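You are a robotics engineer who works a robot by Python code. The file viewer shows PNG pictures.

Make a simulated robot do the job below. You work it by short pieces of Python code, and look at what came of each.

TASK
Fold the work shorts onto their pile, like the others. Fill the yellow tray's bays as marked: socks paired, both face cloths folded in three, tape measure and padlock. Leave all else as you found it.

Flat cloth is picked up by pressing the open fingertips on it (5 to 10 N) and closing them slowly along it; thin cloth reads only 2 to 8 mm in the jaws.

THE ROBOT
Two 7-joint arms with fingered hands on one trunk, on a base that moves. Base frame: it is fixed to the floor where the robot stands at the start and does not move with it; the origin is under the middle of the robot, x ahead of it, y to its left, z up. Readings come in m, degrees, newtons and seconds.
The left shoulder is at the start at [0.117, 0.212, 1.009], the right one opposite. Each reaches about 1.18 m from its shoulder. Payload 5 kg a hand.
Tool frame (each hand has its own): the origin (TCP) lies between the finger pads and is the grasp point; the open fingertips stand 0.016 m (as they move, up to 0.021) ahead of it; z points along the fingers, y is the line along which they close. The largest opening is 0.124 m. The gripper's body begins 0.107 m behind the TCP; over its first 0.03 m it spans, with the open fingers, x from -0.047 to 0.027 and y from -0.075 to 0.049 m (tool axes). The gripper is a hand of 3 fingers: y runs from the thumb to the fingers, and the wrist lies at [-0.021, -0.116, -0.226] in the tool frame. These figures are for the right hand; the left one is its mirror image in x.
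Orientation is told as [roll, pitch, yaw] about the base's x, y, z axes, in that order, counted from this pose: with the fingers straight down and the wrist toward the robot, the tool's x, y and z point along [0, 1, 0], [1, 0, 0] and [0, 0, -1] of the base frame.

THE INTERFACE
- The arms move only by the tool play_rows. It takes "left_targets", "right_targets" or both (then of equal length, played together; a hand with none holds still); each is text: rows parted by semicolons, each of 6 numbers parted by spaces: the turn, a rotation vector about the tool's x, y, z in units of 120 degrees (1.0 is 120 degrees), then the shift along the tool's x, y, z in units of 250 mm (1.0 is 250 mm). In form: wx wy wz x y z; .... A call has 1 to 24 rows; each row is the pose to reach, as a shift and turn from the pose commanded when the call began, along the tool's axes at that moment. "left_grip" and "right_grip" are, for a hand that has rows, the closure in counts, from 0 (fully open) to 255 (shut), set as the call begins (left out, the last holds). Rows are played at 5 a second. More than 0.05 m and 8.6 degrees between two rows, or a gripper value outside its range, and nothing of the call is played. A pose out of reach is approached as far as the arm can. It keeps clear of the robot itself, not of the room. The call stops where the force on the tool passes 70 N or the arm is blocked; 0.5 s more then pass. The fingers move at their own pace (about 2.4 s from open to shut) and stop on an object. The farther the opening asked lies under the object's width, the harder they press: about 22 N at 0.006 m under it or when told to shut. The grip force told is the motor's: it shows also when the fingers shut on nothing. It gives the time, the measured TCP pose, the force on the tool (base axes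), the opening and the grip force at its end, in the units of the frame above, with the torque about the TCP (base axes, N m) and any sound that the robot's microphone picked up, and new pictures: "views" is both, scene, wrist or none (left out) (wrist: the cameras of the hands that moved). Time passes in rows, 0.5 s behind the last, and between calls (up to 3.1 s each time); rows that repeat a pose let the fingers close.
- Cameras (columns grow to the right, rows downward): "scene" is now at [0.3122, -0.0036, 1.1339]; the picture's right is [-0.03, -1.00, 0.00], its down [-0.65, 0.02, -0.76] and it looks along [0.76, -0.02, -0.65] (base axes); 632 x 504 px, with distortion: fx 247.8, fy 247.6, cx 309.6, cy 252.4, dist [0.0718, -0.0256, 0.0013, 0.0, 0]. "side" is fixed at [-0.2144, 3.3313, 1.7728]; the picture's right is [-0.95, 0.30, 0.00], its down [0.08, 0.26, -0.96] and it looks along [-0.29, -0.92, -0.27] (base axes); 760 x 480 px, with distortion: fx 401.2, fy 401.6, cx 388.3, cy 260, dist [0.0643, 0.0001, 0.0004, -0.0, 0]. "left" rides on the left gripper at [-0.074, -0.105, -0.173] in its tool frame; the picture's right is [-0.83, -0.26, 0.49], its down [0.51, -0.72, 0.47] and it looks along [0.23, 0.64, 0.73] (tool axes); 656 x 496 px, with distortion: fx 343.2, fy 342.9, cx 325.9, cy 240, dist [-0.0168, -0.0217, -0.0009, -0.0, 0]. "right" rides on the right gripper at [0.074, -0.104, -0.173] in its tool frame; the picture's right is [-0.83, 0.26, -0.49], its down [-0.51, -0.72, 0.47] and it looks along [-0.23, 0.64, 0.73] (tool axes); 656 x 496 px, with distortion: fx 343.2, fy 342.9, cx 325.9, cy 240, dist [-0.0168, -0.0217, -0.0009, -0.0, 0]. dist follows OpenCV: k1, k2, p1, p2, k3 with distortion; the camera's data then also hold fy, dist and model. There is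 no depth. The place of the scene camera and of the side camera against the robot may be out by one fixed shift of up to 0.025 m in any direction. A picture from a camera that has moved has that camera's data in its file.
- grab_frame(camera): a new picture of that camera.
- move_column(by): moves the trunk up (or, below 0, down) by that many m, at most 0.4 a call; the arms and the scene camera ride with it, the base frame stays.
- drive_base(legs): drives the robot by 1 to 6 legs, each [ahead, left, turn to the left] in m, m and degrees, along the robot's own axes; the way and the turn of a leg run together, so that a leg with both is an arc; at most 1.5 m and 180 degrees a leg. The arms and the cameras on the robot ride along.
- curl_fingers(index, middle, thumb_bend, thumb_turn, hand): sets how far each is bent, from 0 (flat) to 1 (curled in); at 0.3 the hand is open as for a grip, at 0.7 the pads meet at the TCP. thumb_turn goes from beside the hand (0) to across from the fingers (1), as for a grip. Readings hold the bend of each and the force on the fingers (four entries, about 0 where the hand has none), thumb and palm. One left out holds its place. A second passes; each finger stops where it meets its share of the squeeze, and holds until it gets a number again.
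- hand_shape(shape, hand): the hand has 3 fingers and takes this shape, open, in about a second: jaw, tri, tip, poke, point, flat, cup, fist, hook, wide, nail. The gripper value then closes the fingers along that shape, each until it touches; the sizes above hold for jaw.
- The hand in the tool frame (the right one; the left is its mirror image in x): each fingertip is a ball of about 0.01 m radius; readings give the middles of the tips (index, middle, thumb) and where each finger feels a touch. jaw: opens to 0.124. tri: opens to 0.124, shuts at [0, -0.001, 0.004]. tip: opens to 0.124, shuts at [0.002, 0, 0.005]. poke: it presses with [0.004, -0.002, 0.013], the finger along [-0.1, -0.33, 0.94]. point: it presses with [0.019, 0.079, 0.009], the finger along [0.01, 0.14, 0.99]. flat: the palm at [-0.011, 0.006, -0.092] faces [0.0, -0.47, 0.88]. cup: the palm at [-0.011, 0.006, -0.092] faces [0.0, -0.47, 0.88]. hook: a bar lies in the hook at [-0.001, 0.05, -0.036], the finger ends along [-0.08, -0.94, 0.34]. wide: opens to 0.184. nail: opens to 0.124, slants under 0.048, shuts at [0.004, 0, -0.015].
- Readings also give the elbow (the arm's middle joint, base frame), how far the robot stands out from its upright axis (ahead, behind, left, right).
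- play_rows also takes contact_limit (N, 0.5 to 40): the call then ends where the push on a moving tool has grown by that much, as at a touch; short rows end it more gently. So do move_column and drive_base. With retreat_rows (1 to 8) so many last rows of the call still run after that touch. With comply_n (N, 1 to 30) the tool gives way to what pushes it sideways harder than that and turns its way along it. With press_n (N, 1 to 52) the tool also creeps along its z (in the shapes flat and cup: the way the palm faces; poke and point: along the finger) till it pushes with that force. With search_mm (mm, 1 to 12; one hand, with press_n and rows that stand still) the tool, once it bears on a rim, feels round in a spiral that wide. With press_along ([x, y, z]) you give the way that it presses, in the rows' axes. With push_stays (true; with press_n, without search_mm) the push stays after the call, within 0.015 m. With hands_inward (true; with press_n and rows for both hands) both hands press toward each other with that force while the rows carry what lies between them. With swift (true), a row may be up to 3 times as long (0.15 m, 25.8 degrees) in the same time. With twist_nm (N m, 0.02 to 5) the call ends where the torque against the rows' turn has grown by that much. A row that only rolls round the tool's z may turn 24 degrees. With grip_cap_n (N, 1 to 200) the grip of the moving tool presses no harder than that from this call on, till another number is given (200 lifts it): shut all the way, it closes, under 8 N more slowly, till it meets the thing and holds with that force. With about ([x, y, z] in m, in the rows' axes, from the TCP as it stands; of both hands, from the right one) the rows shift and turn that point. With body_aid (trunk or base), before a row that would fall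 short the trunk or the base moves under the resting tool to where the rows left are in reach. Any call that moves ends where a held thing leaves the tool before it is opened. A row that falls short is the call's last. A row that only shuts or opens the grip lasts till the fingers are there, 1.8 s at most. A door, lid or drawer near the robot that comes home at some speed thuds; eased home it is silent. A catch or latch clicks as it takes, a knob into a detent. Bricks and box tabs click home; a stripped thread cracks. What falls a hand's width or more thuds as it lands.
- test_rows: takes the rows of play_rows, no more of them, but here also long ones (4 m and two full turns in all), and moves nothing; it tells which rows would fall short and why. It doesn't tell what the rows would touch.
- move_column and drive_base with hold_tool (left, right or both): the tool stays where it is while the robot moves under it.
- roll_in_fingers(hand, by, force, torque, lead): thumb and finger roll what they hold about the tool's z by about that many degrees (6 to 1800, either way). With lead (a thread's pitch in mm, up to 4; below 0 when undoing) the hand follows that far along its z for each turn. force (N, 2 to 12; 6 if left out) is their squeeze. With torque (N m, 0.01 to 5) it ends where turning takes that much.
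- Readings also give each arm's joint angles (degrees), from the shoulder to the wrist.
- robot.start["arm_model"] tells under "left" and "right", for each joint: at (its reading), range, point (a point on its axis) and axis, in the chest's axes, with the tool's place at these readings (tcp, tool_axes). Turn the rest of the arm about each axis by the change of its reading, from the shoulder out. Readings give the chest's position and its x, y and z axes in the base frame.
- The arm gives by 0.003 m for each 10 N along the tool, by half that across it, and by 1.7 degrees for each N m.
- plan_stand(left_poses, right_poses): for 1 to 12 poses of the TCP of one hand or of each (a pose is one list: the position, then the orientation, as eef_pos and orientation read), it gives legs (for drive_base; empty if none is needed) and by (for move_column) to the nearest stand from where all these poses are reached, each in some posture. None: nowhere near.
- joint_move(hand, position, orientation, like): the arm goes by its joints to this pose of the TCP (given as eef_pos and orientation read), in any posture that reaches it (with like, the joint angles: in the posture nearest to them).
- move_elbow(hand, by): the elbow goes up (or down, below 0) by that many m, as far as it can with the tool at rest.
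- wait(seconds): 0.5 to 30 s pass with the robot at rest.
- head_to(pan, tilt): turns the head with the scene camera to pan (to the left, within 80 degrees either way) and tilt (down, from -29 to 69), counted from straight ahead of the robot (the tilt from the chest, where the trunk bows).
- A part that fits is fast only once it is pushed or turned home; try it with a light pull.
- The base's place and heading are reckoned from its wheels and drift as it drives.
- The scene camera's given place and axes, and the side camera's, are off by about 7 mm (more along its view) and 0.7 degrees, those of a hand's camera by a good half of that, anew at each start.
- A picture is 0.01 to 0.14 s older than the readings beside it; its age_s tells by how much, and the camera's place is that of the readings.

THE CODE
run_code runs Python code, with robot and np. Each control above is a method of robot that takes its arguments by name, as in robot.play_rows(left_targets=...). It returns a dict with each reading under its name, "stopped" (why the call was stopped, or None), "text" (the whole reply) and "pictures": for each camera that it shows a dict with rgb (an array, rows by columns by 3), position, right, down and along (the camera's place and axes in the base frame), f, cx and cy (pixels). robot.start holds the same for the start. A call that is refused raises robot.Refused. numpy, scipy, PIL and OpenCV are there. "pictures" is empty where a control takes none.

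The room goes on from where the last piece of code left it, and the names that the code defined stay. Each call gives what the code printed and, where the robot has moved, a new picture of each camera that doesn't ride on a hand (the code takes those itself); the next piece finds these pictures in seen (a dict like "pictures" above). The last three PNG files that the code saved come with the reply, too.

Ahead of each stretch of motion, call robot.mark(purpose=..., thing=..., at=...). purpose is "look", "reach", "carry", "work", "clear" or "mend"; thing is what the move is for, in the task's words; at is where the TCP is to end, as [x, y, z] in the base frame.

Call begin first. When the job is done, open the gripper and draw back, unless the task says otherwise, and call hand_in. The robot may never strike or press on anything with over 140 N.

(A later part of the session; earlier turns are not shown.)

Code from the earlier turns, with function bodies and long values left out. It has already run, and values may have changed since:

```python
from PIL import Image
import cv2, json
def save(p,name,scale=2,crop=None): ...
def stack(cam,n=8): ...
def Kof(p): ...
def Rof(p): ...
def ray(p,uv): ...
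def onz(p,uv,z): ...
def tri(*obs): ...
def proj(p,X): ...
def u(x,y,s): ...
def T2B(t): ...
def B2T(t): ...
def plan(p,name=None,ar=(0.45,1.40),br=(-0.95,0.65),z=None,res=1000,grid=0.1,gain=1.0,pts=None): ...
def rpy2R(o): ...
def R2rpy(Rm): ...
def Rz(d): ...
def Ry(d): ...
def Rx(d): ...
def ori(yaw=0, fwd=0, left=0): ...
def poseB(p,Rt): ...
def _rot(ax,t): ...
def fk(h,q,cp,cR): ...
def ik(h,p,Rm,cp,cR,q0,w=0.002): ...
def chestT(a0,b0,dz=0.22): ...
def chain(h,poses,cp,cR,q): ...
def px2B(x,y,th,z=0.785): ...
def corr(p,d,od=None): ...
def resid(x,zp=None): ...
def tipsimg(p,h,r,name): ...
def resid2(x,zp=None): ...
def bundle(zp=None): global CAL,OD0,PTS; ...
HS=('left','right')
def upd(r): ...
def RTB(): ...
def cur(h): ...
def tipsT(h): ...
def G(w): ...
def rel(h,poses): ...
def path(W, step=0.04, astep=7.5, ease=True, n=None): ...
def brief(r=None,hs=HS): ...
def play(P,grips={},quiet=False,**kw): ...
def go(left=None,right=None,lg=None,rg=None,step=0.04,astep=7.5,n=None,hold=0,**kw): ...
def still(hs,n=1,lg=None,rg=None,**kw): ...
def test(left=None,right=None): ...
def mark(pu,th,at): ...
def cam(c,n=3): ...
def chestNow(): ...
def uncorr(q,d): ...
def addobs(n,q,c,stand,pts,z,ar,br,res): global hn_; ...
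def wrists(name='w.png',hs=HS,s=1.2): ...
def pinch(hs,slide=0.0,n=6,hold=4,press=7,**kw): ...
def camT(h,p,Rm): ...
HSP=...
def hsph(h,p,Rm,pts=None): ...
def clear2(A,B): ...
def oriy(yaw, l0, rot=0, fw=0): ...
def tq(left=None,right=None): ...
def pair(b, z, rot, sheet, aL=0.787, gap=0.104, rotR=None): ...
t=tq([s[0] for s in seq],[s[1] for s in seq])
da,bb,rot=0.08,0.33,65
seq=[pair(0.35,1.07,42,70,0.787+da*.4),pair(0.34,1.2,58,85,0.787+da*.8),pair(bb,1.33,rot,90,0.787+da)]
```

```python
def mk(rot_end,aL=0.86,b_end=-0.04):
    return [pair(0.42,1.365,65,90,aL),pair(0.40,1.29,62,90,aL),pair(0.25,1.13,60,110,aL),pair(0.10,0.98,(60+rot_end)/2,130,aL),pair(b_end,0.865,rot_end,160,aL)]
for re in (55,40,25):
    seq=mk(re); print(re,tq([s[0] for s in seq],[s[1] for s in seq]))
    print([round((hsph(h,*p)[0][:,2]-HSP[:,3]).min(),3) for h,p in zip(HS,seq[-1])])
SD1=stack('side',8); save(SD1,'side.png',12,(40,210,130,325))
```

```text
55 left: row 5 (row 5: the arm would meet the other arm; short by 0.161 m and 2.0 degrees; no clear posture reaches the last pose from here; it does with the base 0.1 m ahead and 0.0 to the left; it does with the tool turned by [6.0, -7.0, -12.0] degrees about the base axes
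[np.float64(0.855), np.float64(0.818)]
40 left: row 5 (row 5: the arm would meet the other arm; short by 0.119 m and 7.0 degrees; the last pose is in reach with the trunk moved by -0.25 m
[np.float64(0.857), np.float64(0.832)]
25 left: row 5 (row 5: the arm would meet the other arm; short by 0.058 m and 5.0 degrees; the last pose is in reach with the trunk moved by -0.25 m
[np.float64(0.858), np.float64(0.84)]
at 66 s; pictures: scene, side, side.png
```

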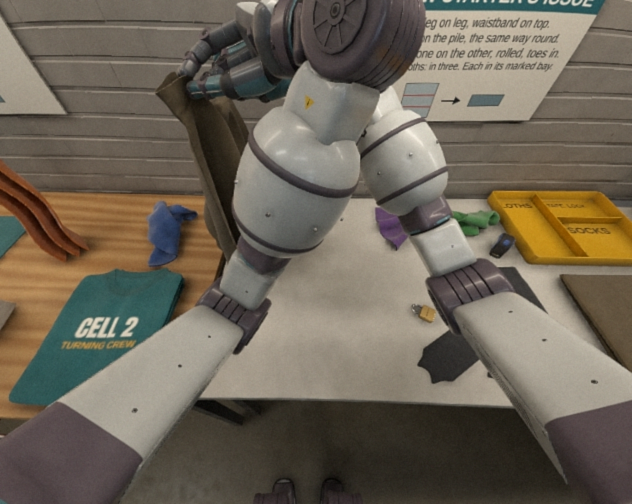

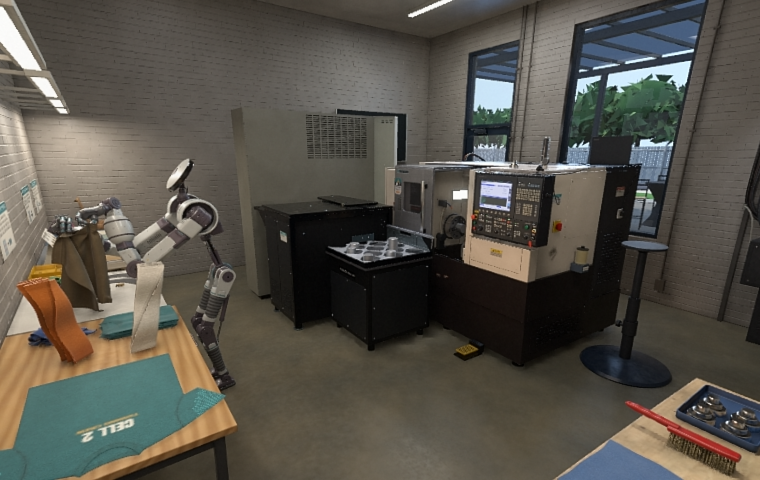

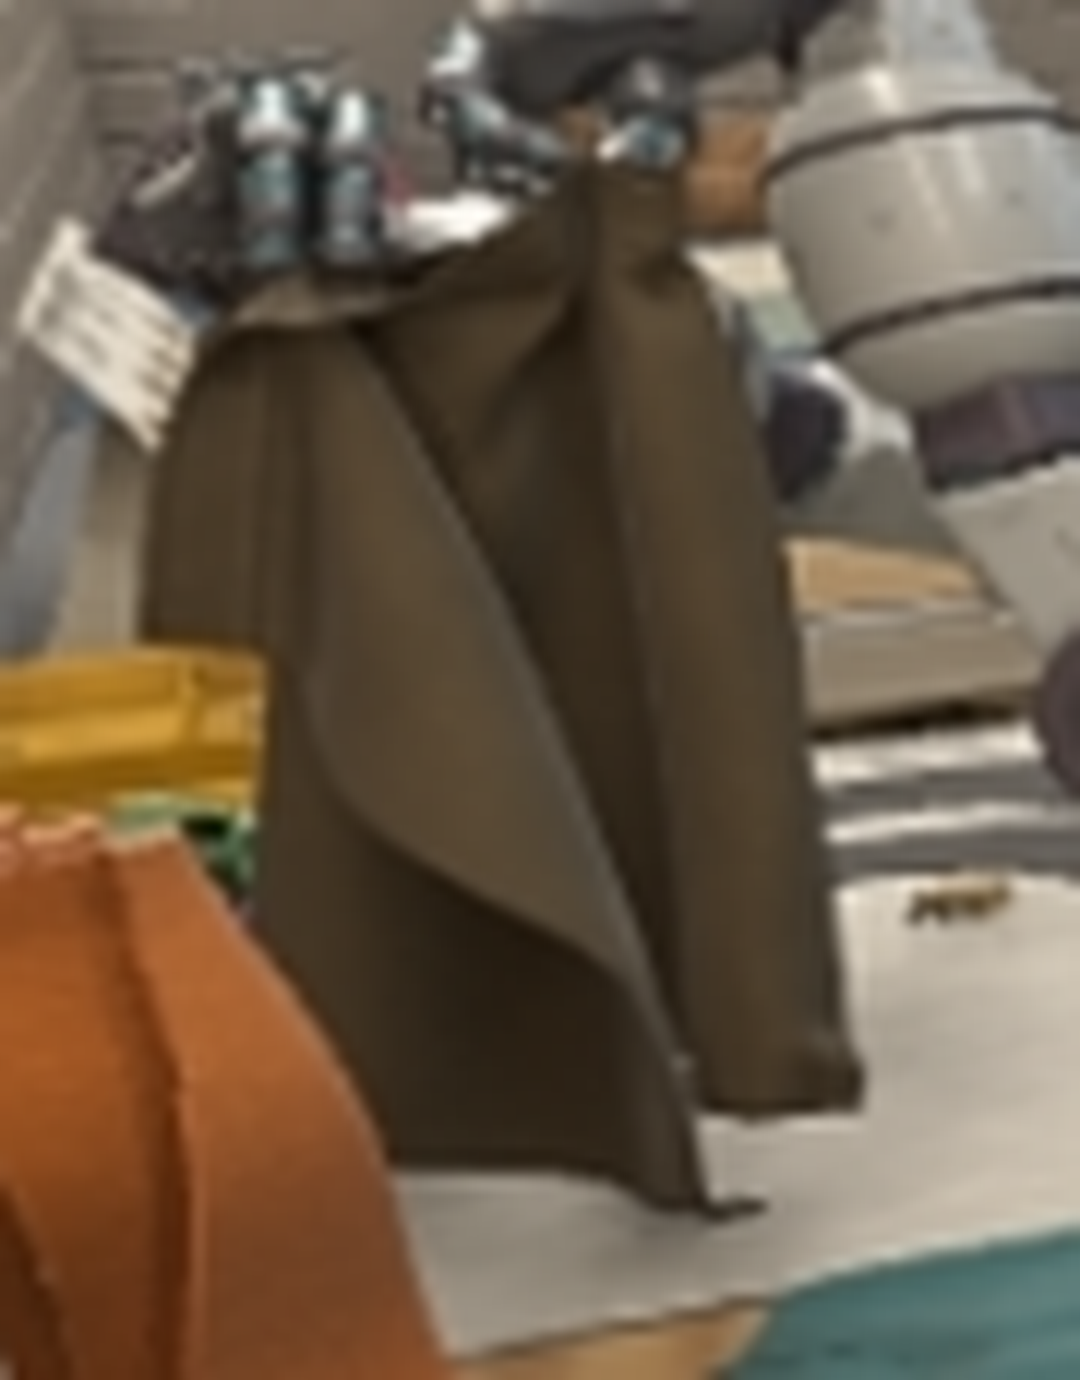

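```python
def shift(seq,da,db): return [tuple((np.array(p)+[da,db,0],Rm) for p,Rm in s) for s in seq]
for db in (0.12,0.2):
  for re in (55,45):
    seq=shift([pair(0.33,1.33,65,90,0.868)]+mk(re),0,db); print(db,re,tq([s[0] for s in seq],[s[1] for s in seq]))
```

```text
0.12 55 left: row 6 (row 6: the arm would meet the other arm; short by 0.014 m and 0.0 degrees; the last pose is in reach with the trunk moved by -0.25 m
0.12 45 every row is in reach
0.2 55 every row is in reach
0.2 45 every row is in reach
at 66 s; pictures: scene, side
```

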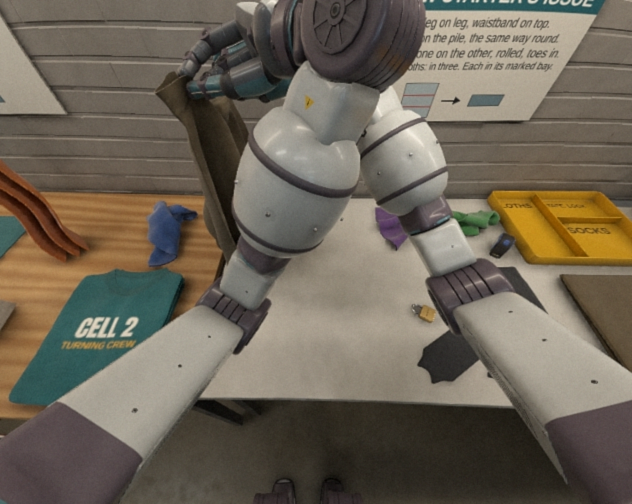

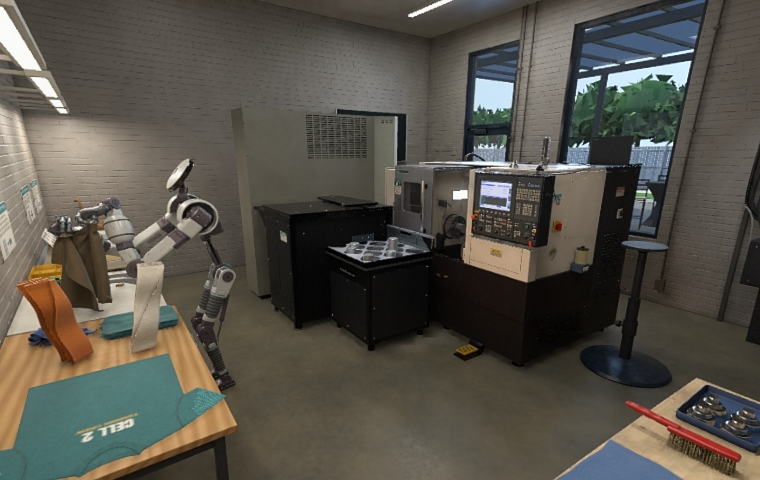

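```python
s=pair(0.425,1.365,65,90,0.835)
mark('mend','work shorts',s[1][0])
r=go(left=[pair(0.36,1.36,65,90,0.86)[0],s[0]],right=[pair(0.36,1.36,65,90,0.86)[1],s[1]],step=0.02)
r=upd(robot.drive_base(legs=[[-0.003,-0.17,-0.9]],hold_tool='both')); brief(r); print(chestNow())
seq=[pair(0.405,1.29,62,90,0.83),pair(0.26,1.135,58,110,0.825),pair(0.11,0.985,52,130,0.82)]
print(tq([s[0] for s in seq+[pair(-0.04,0.87,47,160,0.82)]],[s[1] for s in seq+[pair(-0.04,0.87,47,160,0.82)]]))
save(stack('side',4),'side.png',10,(40,200,140,325)); save(stack('scene',3),'s.png',2)
```

```text
L [0.8348 0.4247 1.3652] z [ 0.    0.91 -0.42] y [0.97 0.11 0.24] w 0.0044 gf 21.9 F [ 0.1 -0.  -1.2] ff [0.0, 0.0, 0.1, 0.1, 0.1, 0.1] q [  63    0  -24  131  -65 -115  -52] elb [0.68 0.36 1.03]
R [0.9393 0.4128 1.3202] z [ 0.    0.91 -0.42] y [-0.21  0.41  0.89] w 0.0075 gf 21.7 F [ 0.3  0.9 -1.5] ff [0.1, 0.0, 0.0, 0.1, 0.0, 0.0] q [ 69   7 -34  90 114 -52 -62] elb [ 0.71 -0.09  1.07]
  > left joints allow a turn about the tool's z of: [40.0, -80.0]
  > right joints allow a turn about the tool's z of: [30.0, -130.0]
L [0.8356 0.421  1.3651] z [ 0.    0.91 -0.42] y [0.97 0.1  0.24] w 0.0044 gf 22.0 F [ 0.1  0.1 -1.1] ff [0.0, 0.0, 0.0, 0.0, 0.0, 0.0] q [  59   10   -3  135  -46 -106  -55] elb [0.66 0.28 1.02]
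R [0.9399 0.4098 1.3198] z [ 0.01  0.91 -0.42] y [-0.21  0.41  0.89] w 0.0075 gf 22.3 F [ 0.4  0.7 -1.3] ff [0.0, 0.1, 0.0, 0.0, 0.1, 0.0] q [ 74  -9 -40  75 109 -47 -68] elb [ 0.72 -0.13  1.11]
(array([ 0.2929, -0.0181,  1.3418]), array([[ 0.9604, -0.0042,  0.2787],
       [ 0.0039,  0.9999,  0.0016],
       [-0.2786, -0.0004,  0.9604]]))
every row is in reach
at 73 s; pictures: scene, side, side.png, s.png
```

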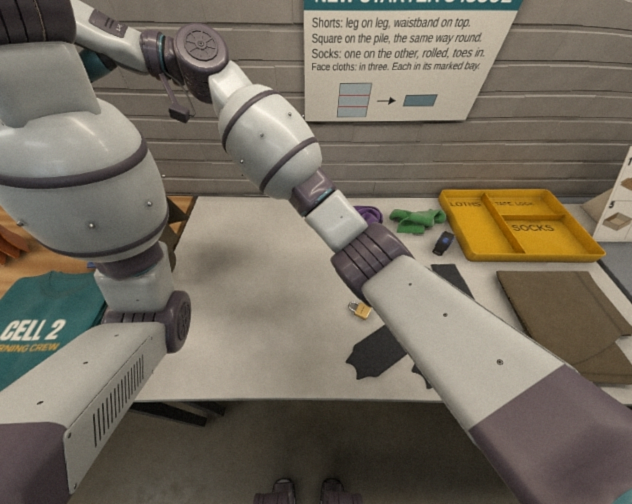

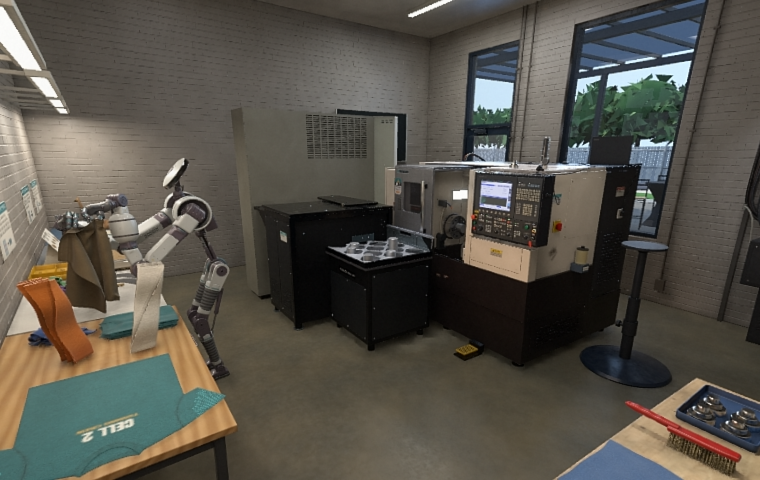

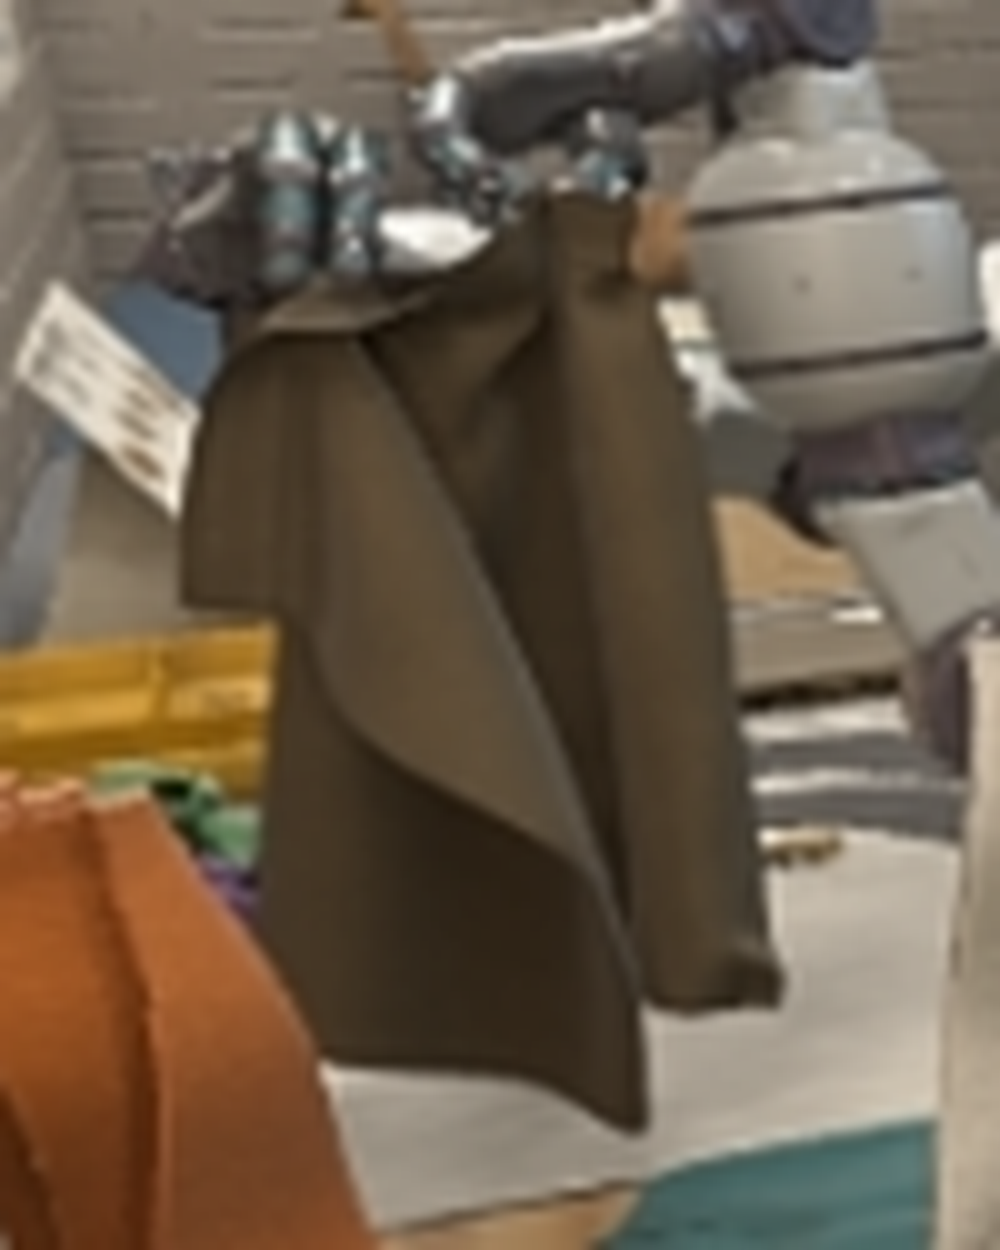

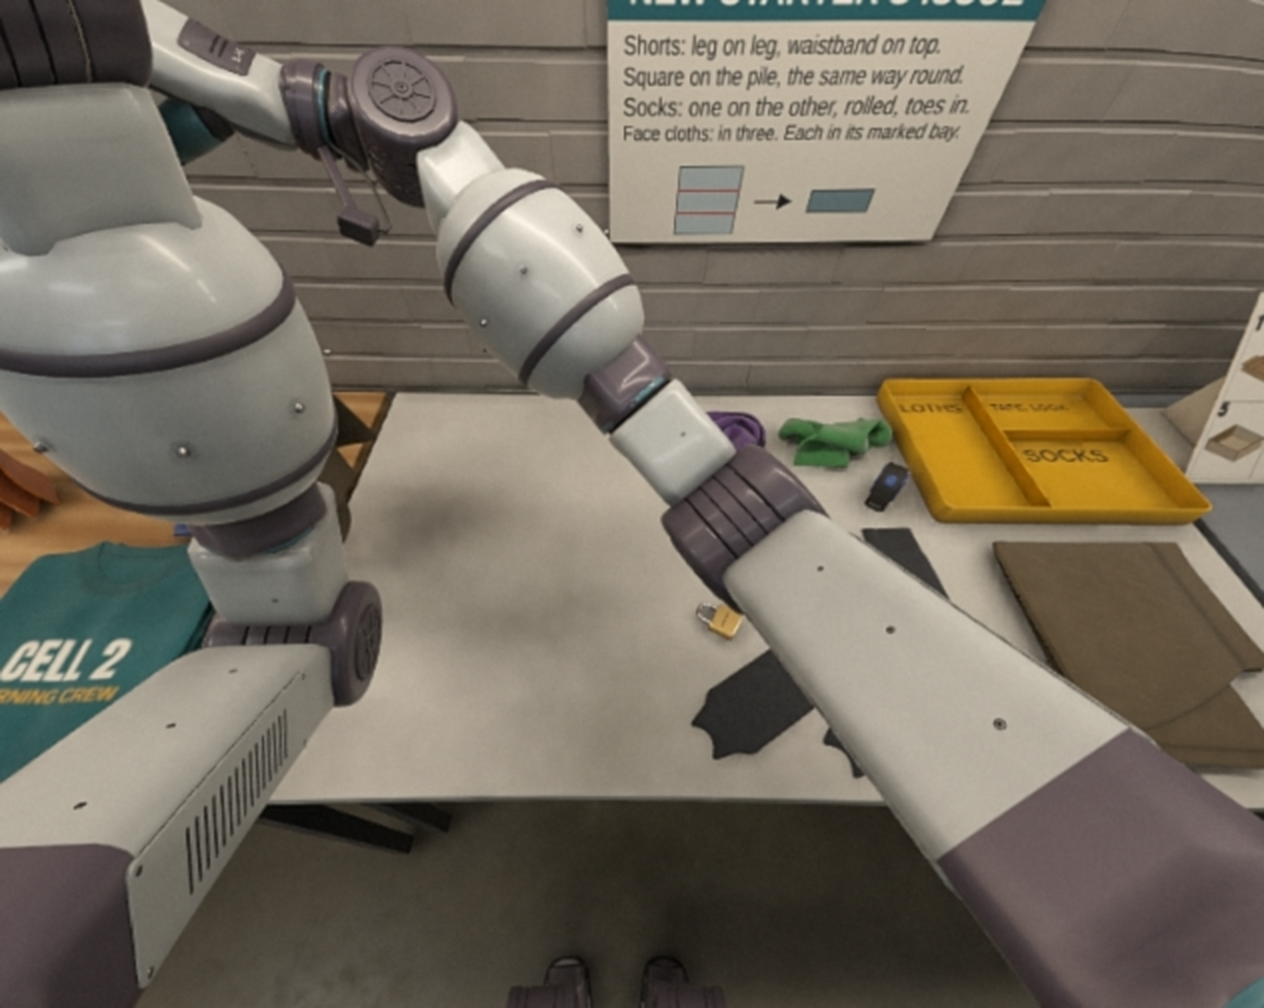

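```python
seq=[pair(0.405,1.29,62,90,0.83),pair(0.26,1.135,58,110,0.825),pair(0.11,0.985,52,130,0.82),pair(-0.01,0.89,48,155,0.82)]
mark('mend','work shorts',seq[-1][1][0])
r=go(left=[s[0] for s in seq],right=[s[1] for s in seq],step=0.032)
S=cam('scene'); plan(S,'p1.png',ar=(0.5,1.25),br=(-0.3,0.55),res=1400,grid=0.05,gain=1.3); wrists()
save(stack('side',4),'side.png',10,(40,260,160,335))
```

```text
L [ 0.8192 -0.0107  0.8898] z [-0.    0.74 -0.67] y [0.97 0.17 0.19] w 0.0048 gf 21.5 F [ 0.6  0.9 -0.6] ff [0.0, 0.0, 0.0, 0.0, 0.0, 0.1] q [  32   -1  -51  104  -60 -114   20] elb [0.46 0.15 0.88]
R [0.9232 0.0068 0.8649] z [ 0.    0.75 -0.67] y [-0.21  0.65  0.73] w 0.0075 gf 22.1 F [ 0.   0.8 -0.1] ff [0.0, 0.0, 0.0, 0.1, 0.0, 0.1] q [  50   28  -46   76  128  -67 -101] elb [ 0.58 -0.43  0.99]
  > left joints allow a turn about the tool's z of: [90.0, -20.0]
  > right joints allow a turn about the tool's z of: [70.0, -100.0]
at 79 s; pictures: scene, side, p1.png, w.png, side.png
```

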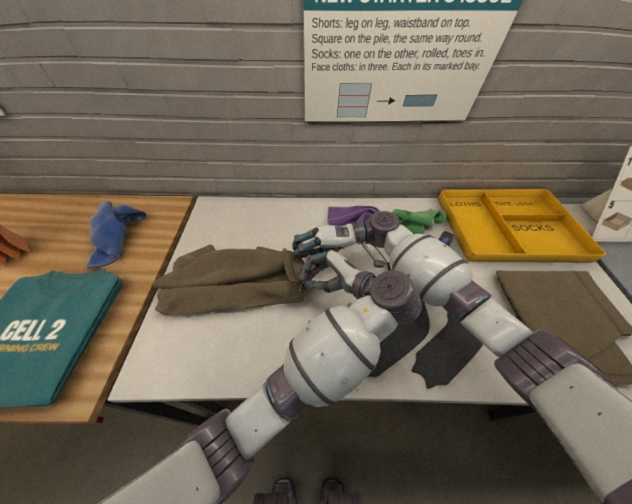

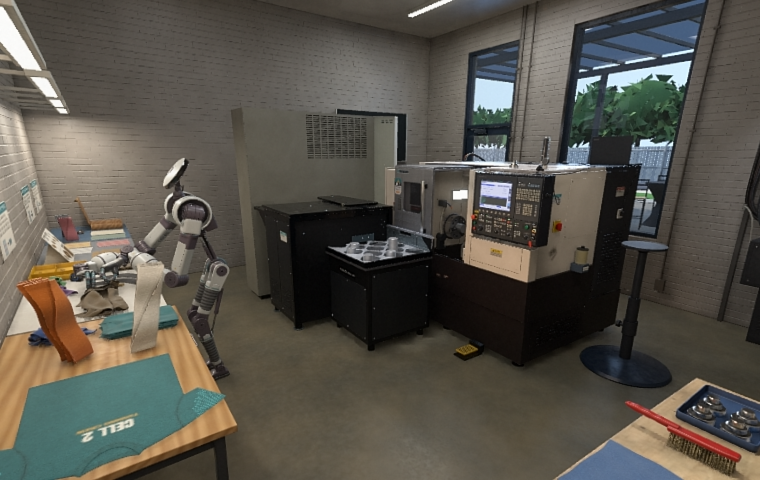

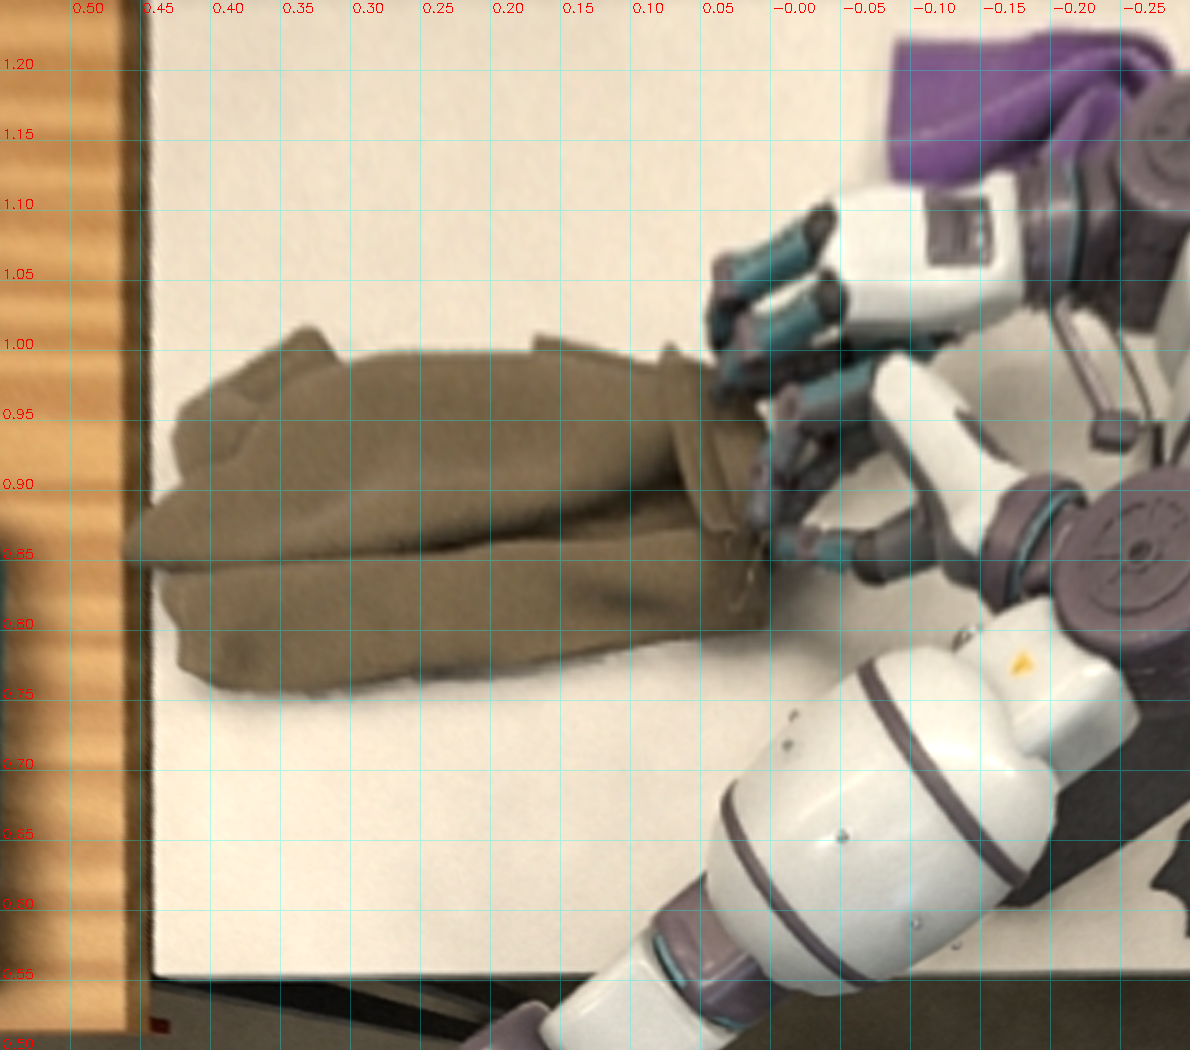

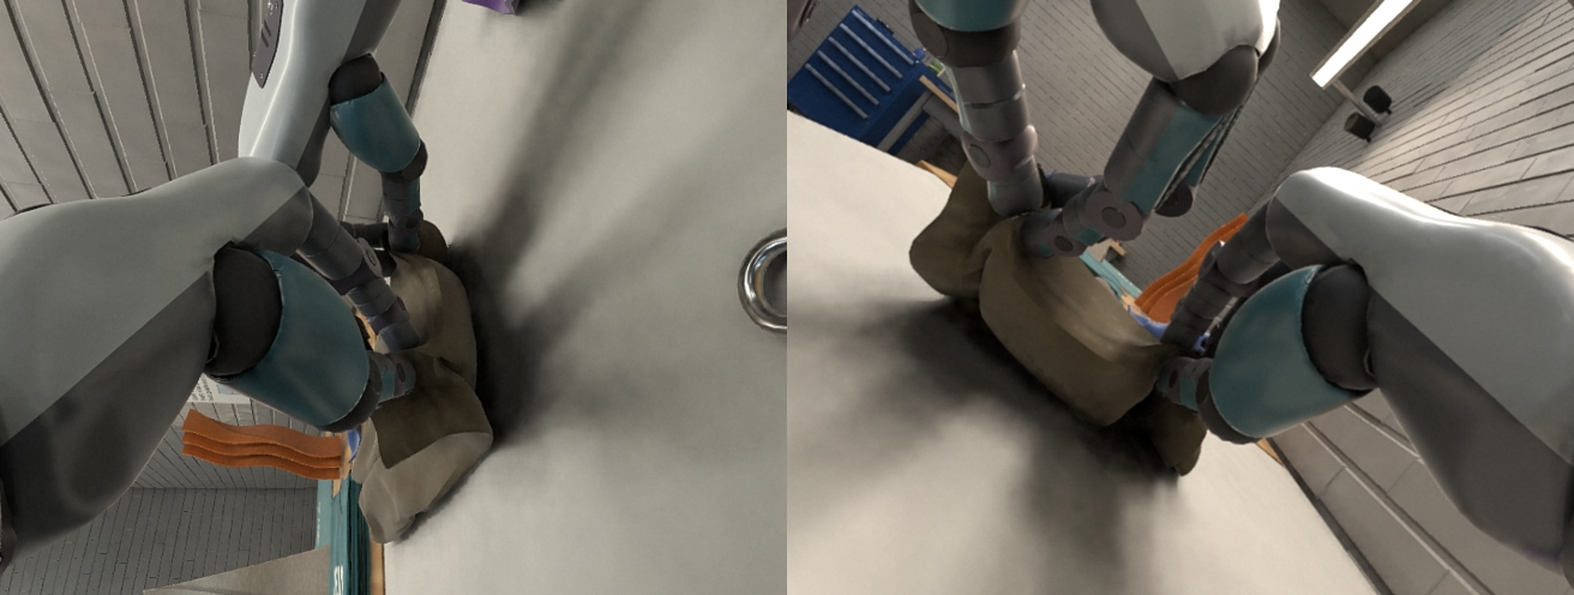

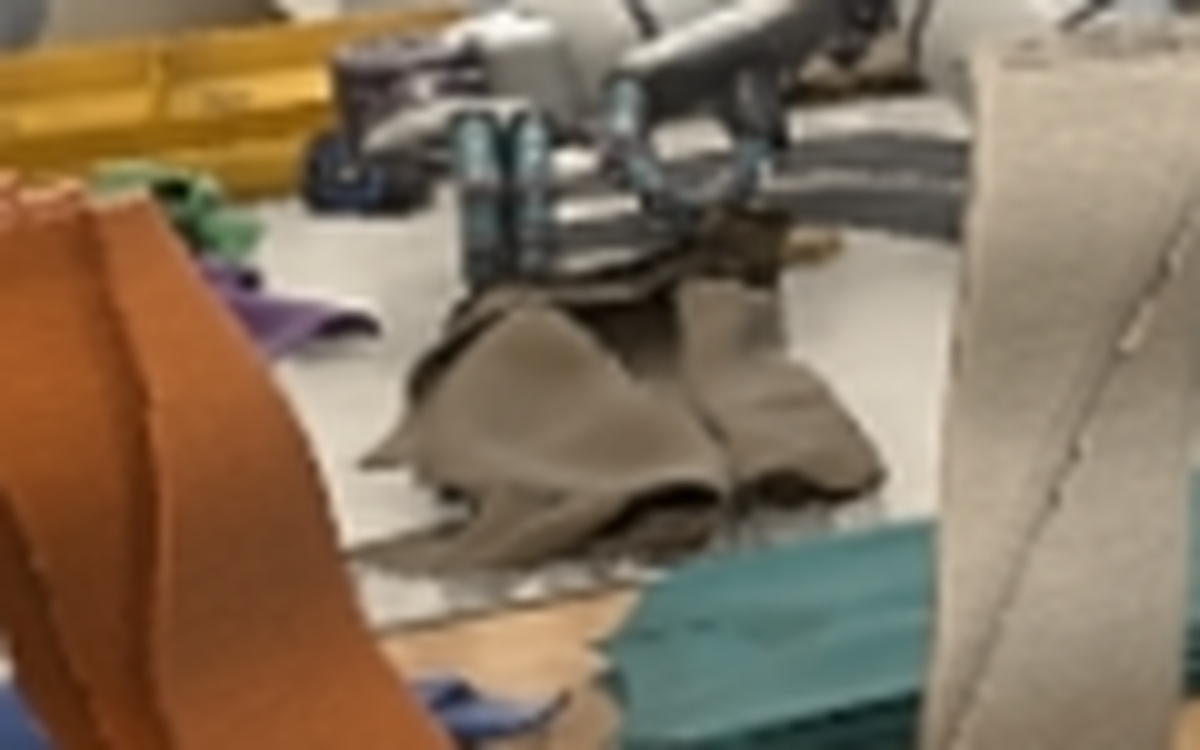

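```python
s=pair(-0.045,0.868,45,165,0.81)
mark('mend','work shorts',s[1][0])
r=go(left=[s[0]],right=[s[1]],step=0.02,quiet=True)
r=still(['right'],3,rg=G(0.04),quiet=True)
p,Rm=cur('right')
WR=[(p+[0.005,-0.02,0.04],oriy(102,0,38)),([1.02,0.0,0.99],ori(85,0,10))]
t=tq(None,WR); print(t)
if 'short' not in t: r=go(right=WR)
S=cam('scene'); plan(S,'p1.png',ar=(0.6,1.15),br=(-0.2,0.5),res=2000,grid=0.05,gain=1.3,z=0.81); R7=cam('right'); save(R7,'r.png',2)
save(stack('side',4),'side.png',10,(40,260,160,335))
```

```text
every row is in reach
R [ 1.0202 -0.0002  0.9905] z [-0.    0.17 -0.99] y [0.09 0.98 0.17] w 0.0391 gf 0.1 F [0.4 0.5 0.1] ff [0.0, 0.1, 0.1, 0.0, 0.0, 0.0] q [ 79  31 -64  83  97 -62 -45] elb [ 0.7  -0.45  1.15]
  > right joints allow a turn about the tool's z of: [200.0, -130.0]
at 84 s; pictures: scene, side, p1.png, r.png, side.png
```

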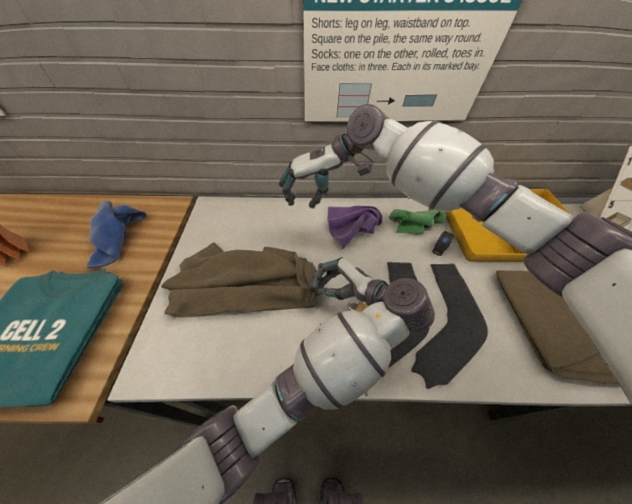

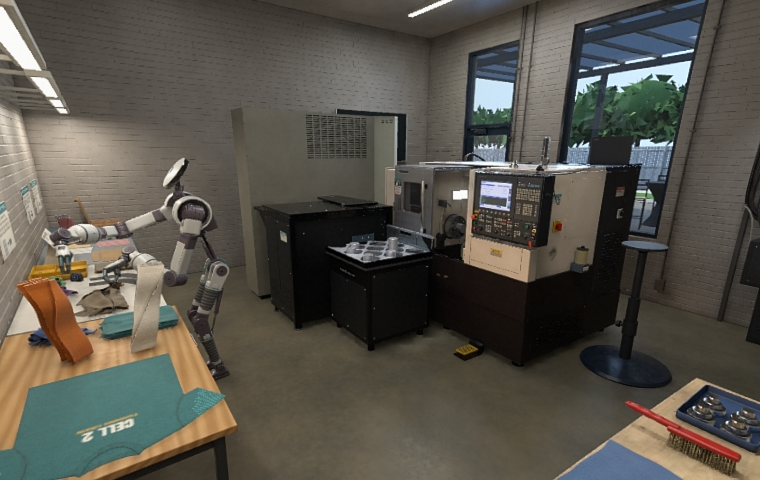

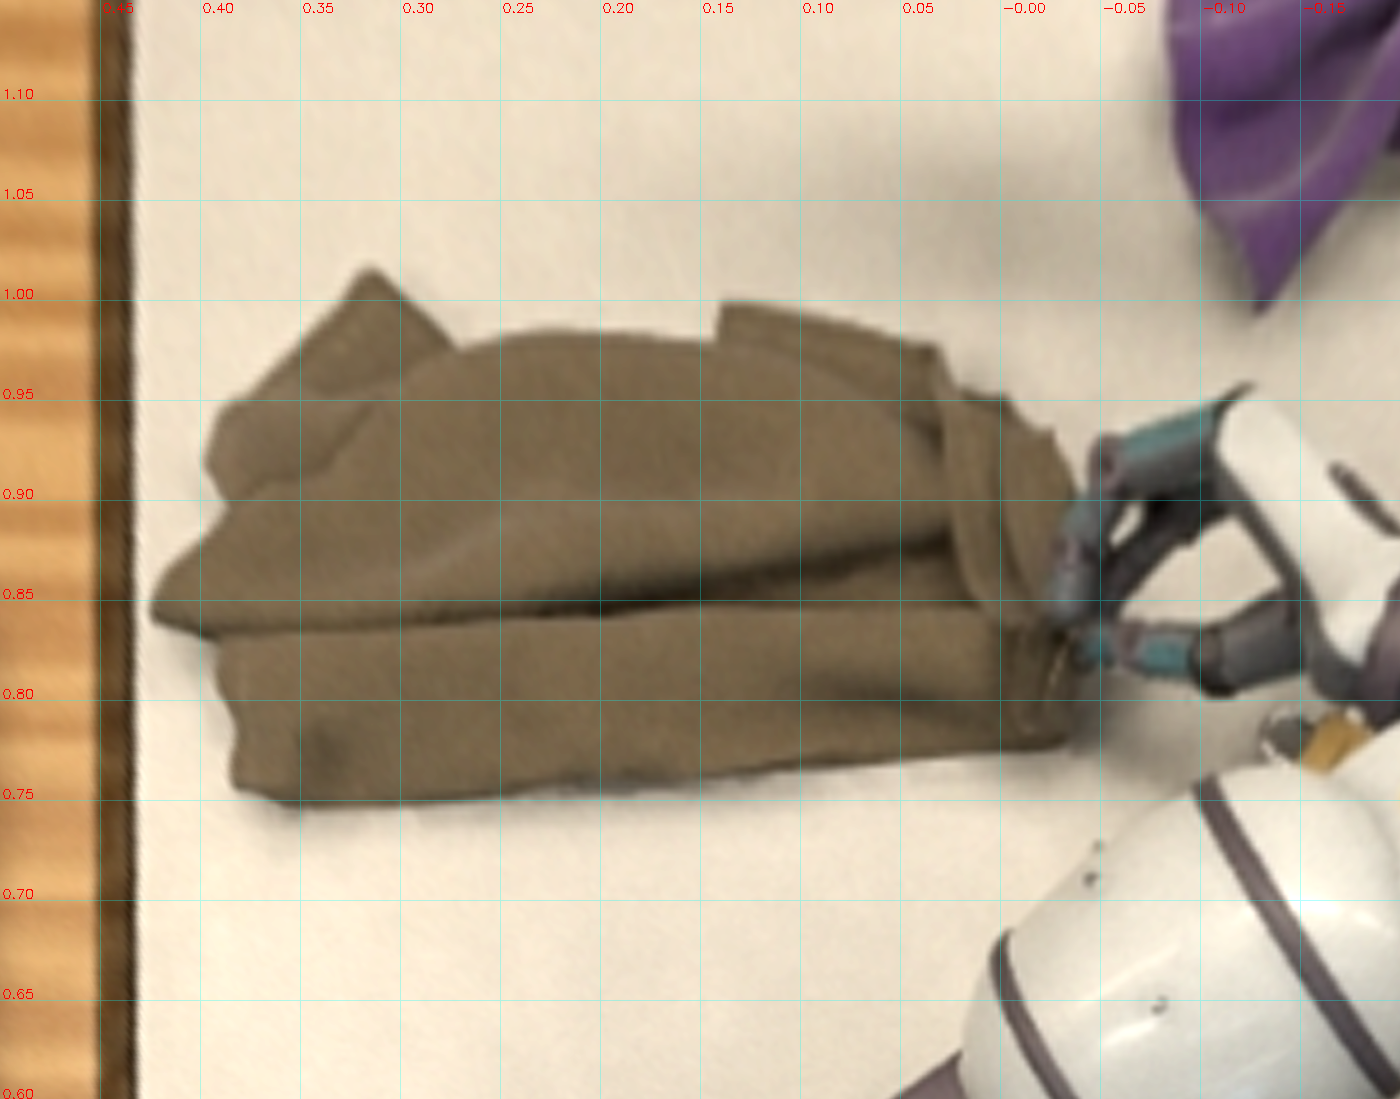

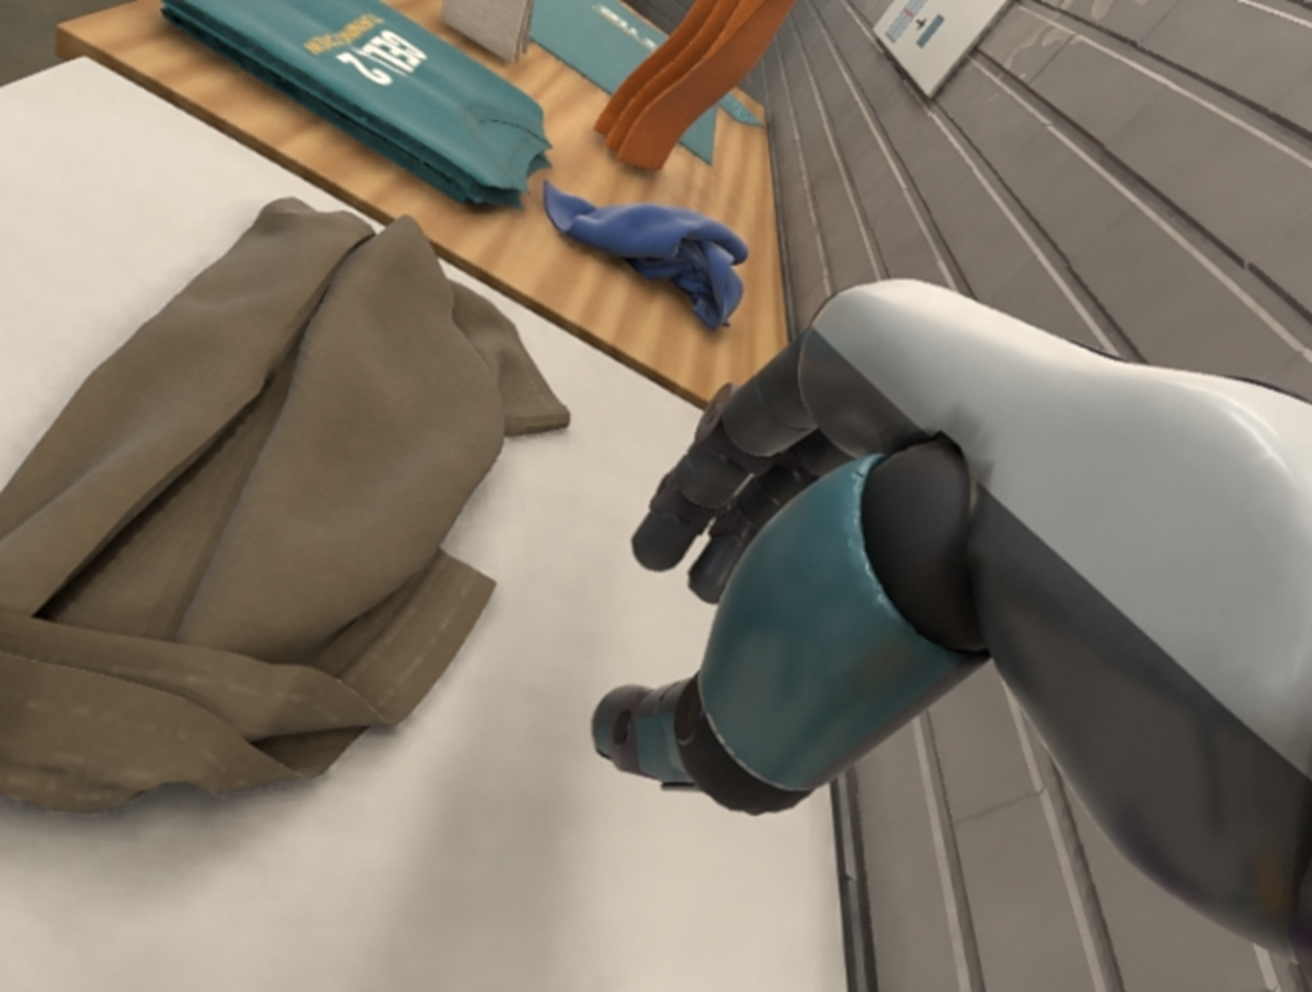

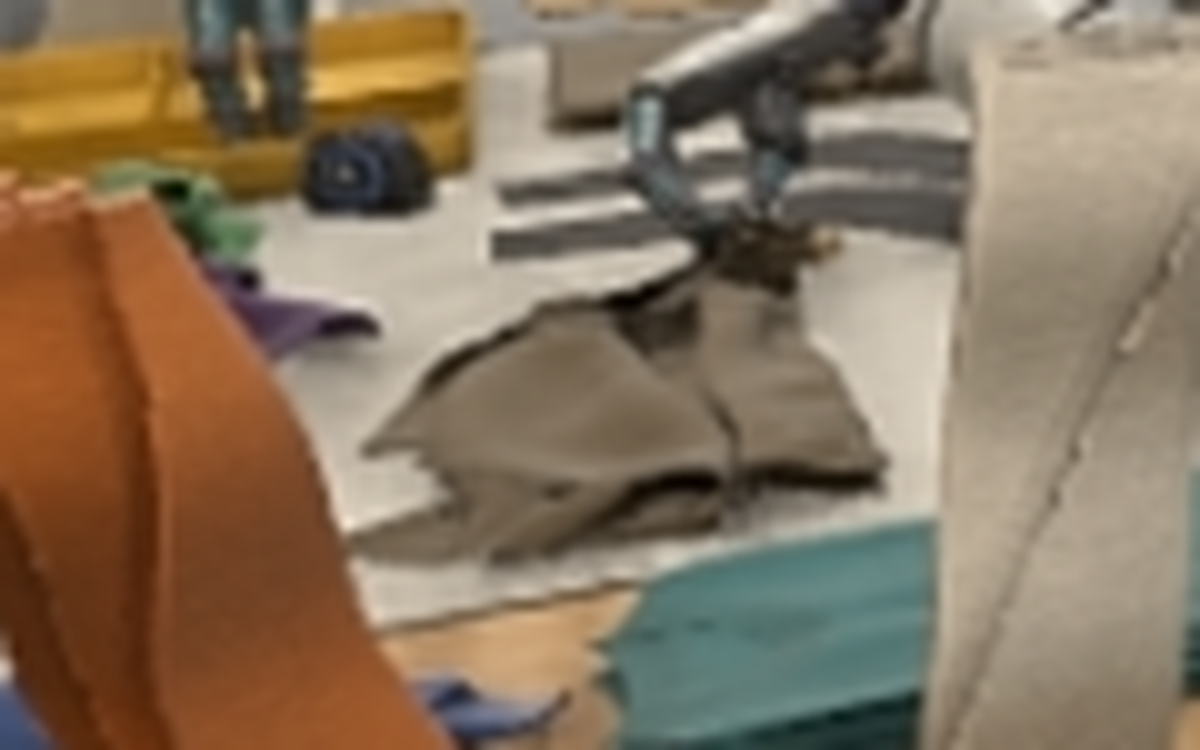

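```python
print(B2T(onz(R7,u(496,582,2),0.797)),B2T(onz(R7,u(441,550,2),0.797)),B2T(onz(R7,u(398,724,2),0.80)))
WR=[([1.0,0.07,0.90],ori(80,0,3)),([0.982,0.098,0.85],ori(78))]
t=tq(None,WR); print(t)
if 'short' not in t:
    mark('mend','work shorts',WR[-1][0]); r=go(right=WR)
def near(h,name='p1.png',z=None,rad=0.13,gain=1.2,extra=None):
    p,_=cur(h); P=cam(h); z=z or (0.806 if h=='left' else 0.797)
    a=plan(P,None,ar=(p[0]-rad,p[0]+rad),br=(p[1]-rad,p[1]+rad),res=int(372/rad),grid=0.025,z=z,pts=tipsT(h),gain=gain)
    b=cv2.resize(P['rgb'],None,fx=1.5,fy=1.5,interpolation=cv2.INTER_CUBIC); H=min(a.shape[0],b.shape[0])
    Image.fromarray(np.hstack([a[:H],b[:H]])).save(name); return P
near('right')
```

```text
[1.0051 0.1308 0.797 ] [0.9669 0.1358 0.797 ] [0.9817 0.026  0.8   ]
every row is in reach
R [0.9818 0.0998 0.8499] z [ 0.    0.01 -1.  ] y [0.21 0.98 0.01] w 0.0391 gf 0.0 F [0.4 0.7 0.2] ff [0.0, 0.0, 0.0, 0.1, 0.0, 0.0] q [ 75  21 -75  81  77 -54 -27] elb [ 0.71 -0.37  1.11]
  > right joints allow a turn about the tool's z of: [50.0, -140.0]
at 85 s; pictures: scene, side, p1.png
```

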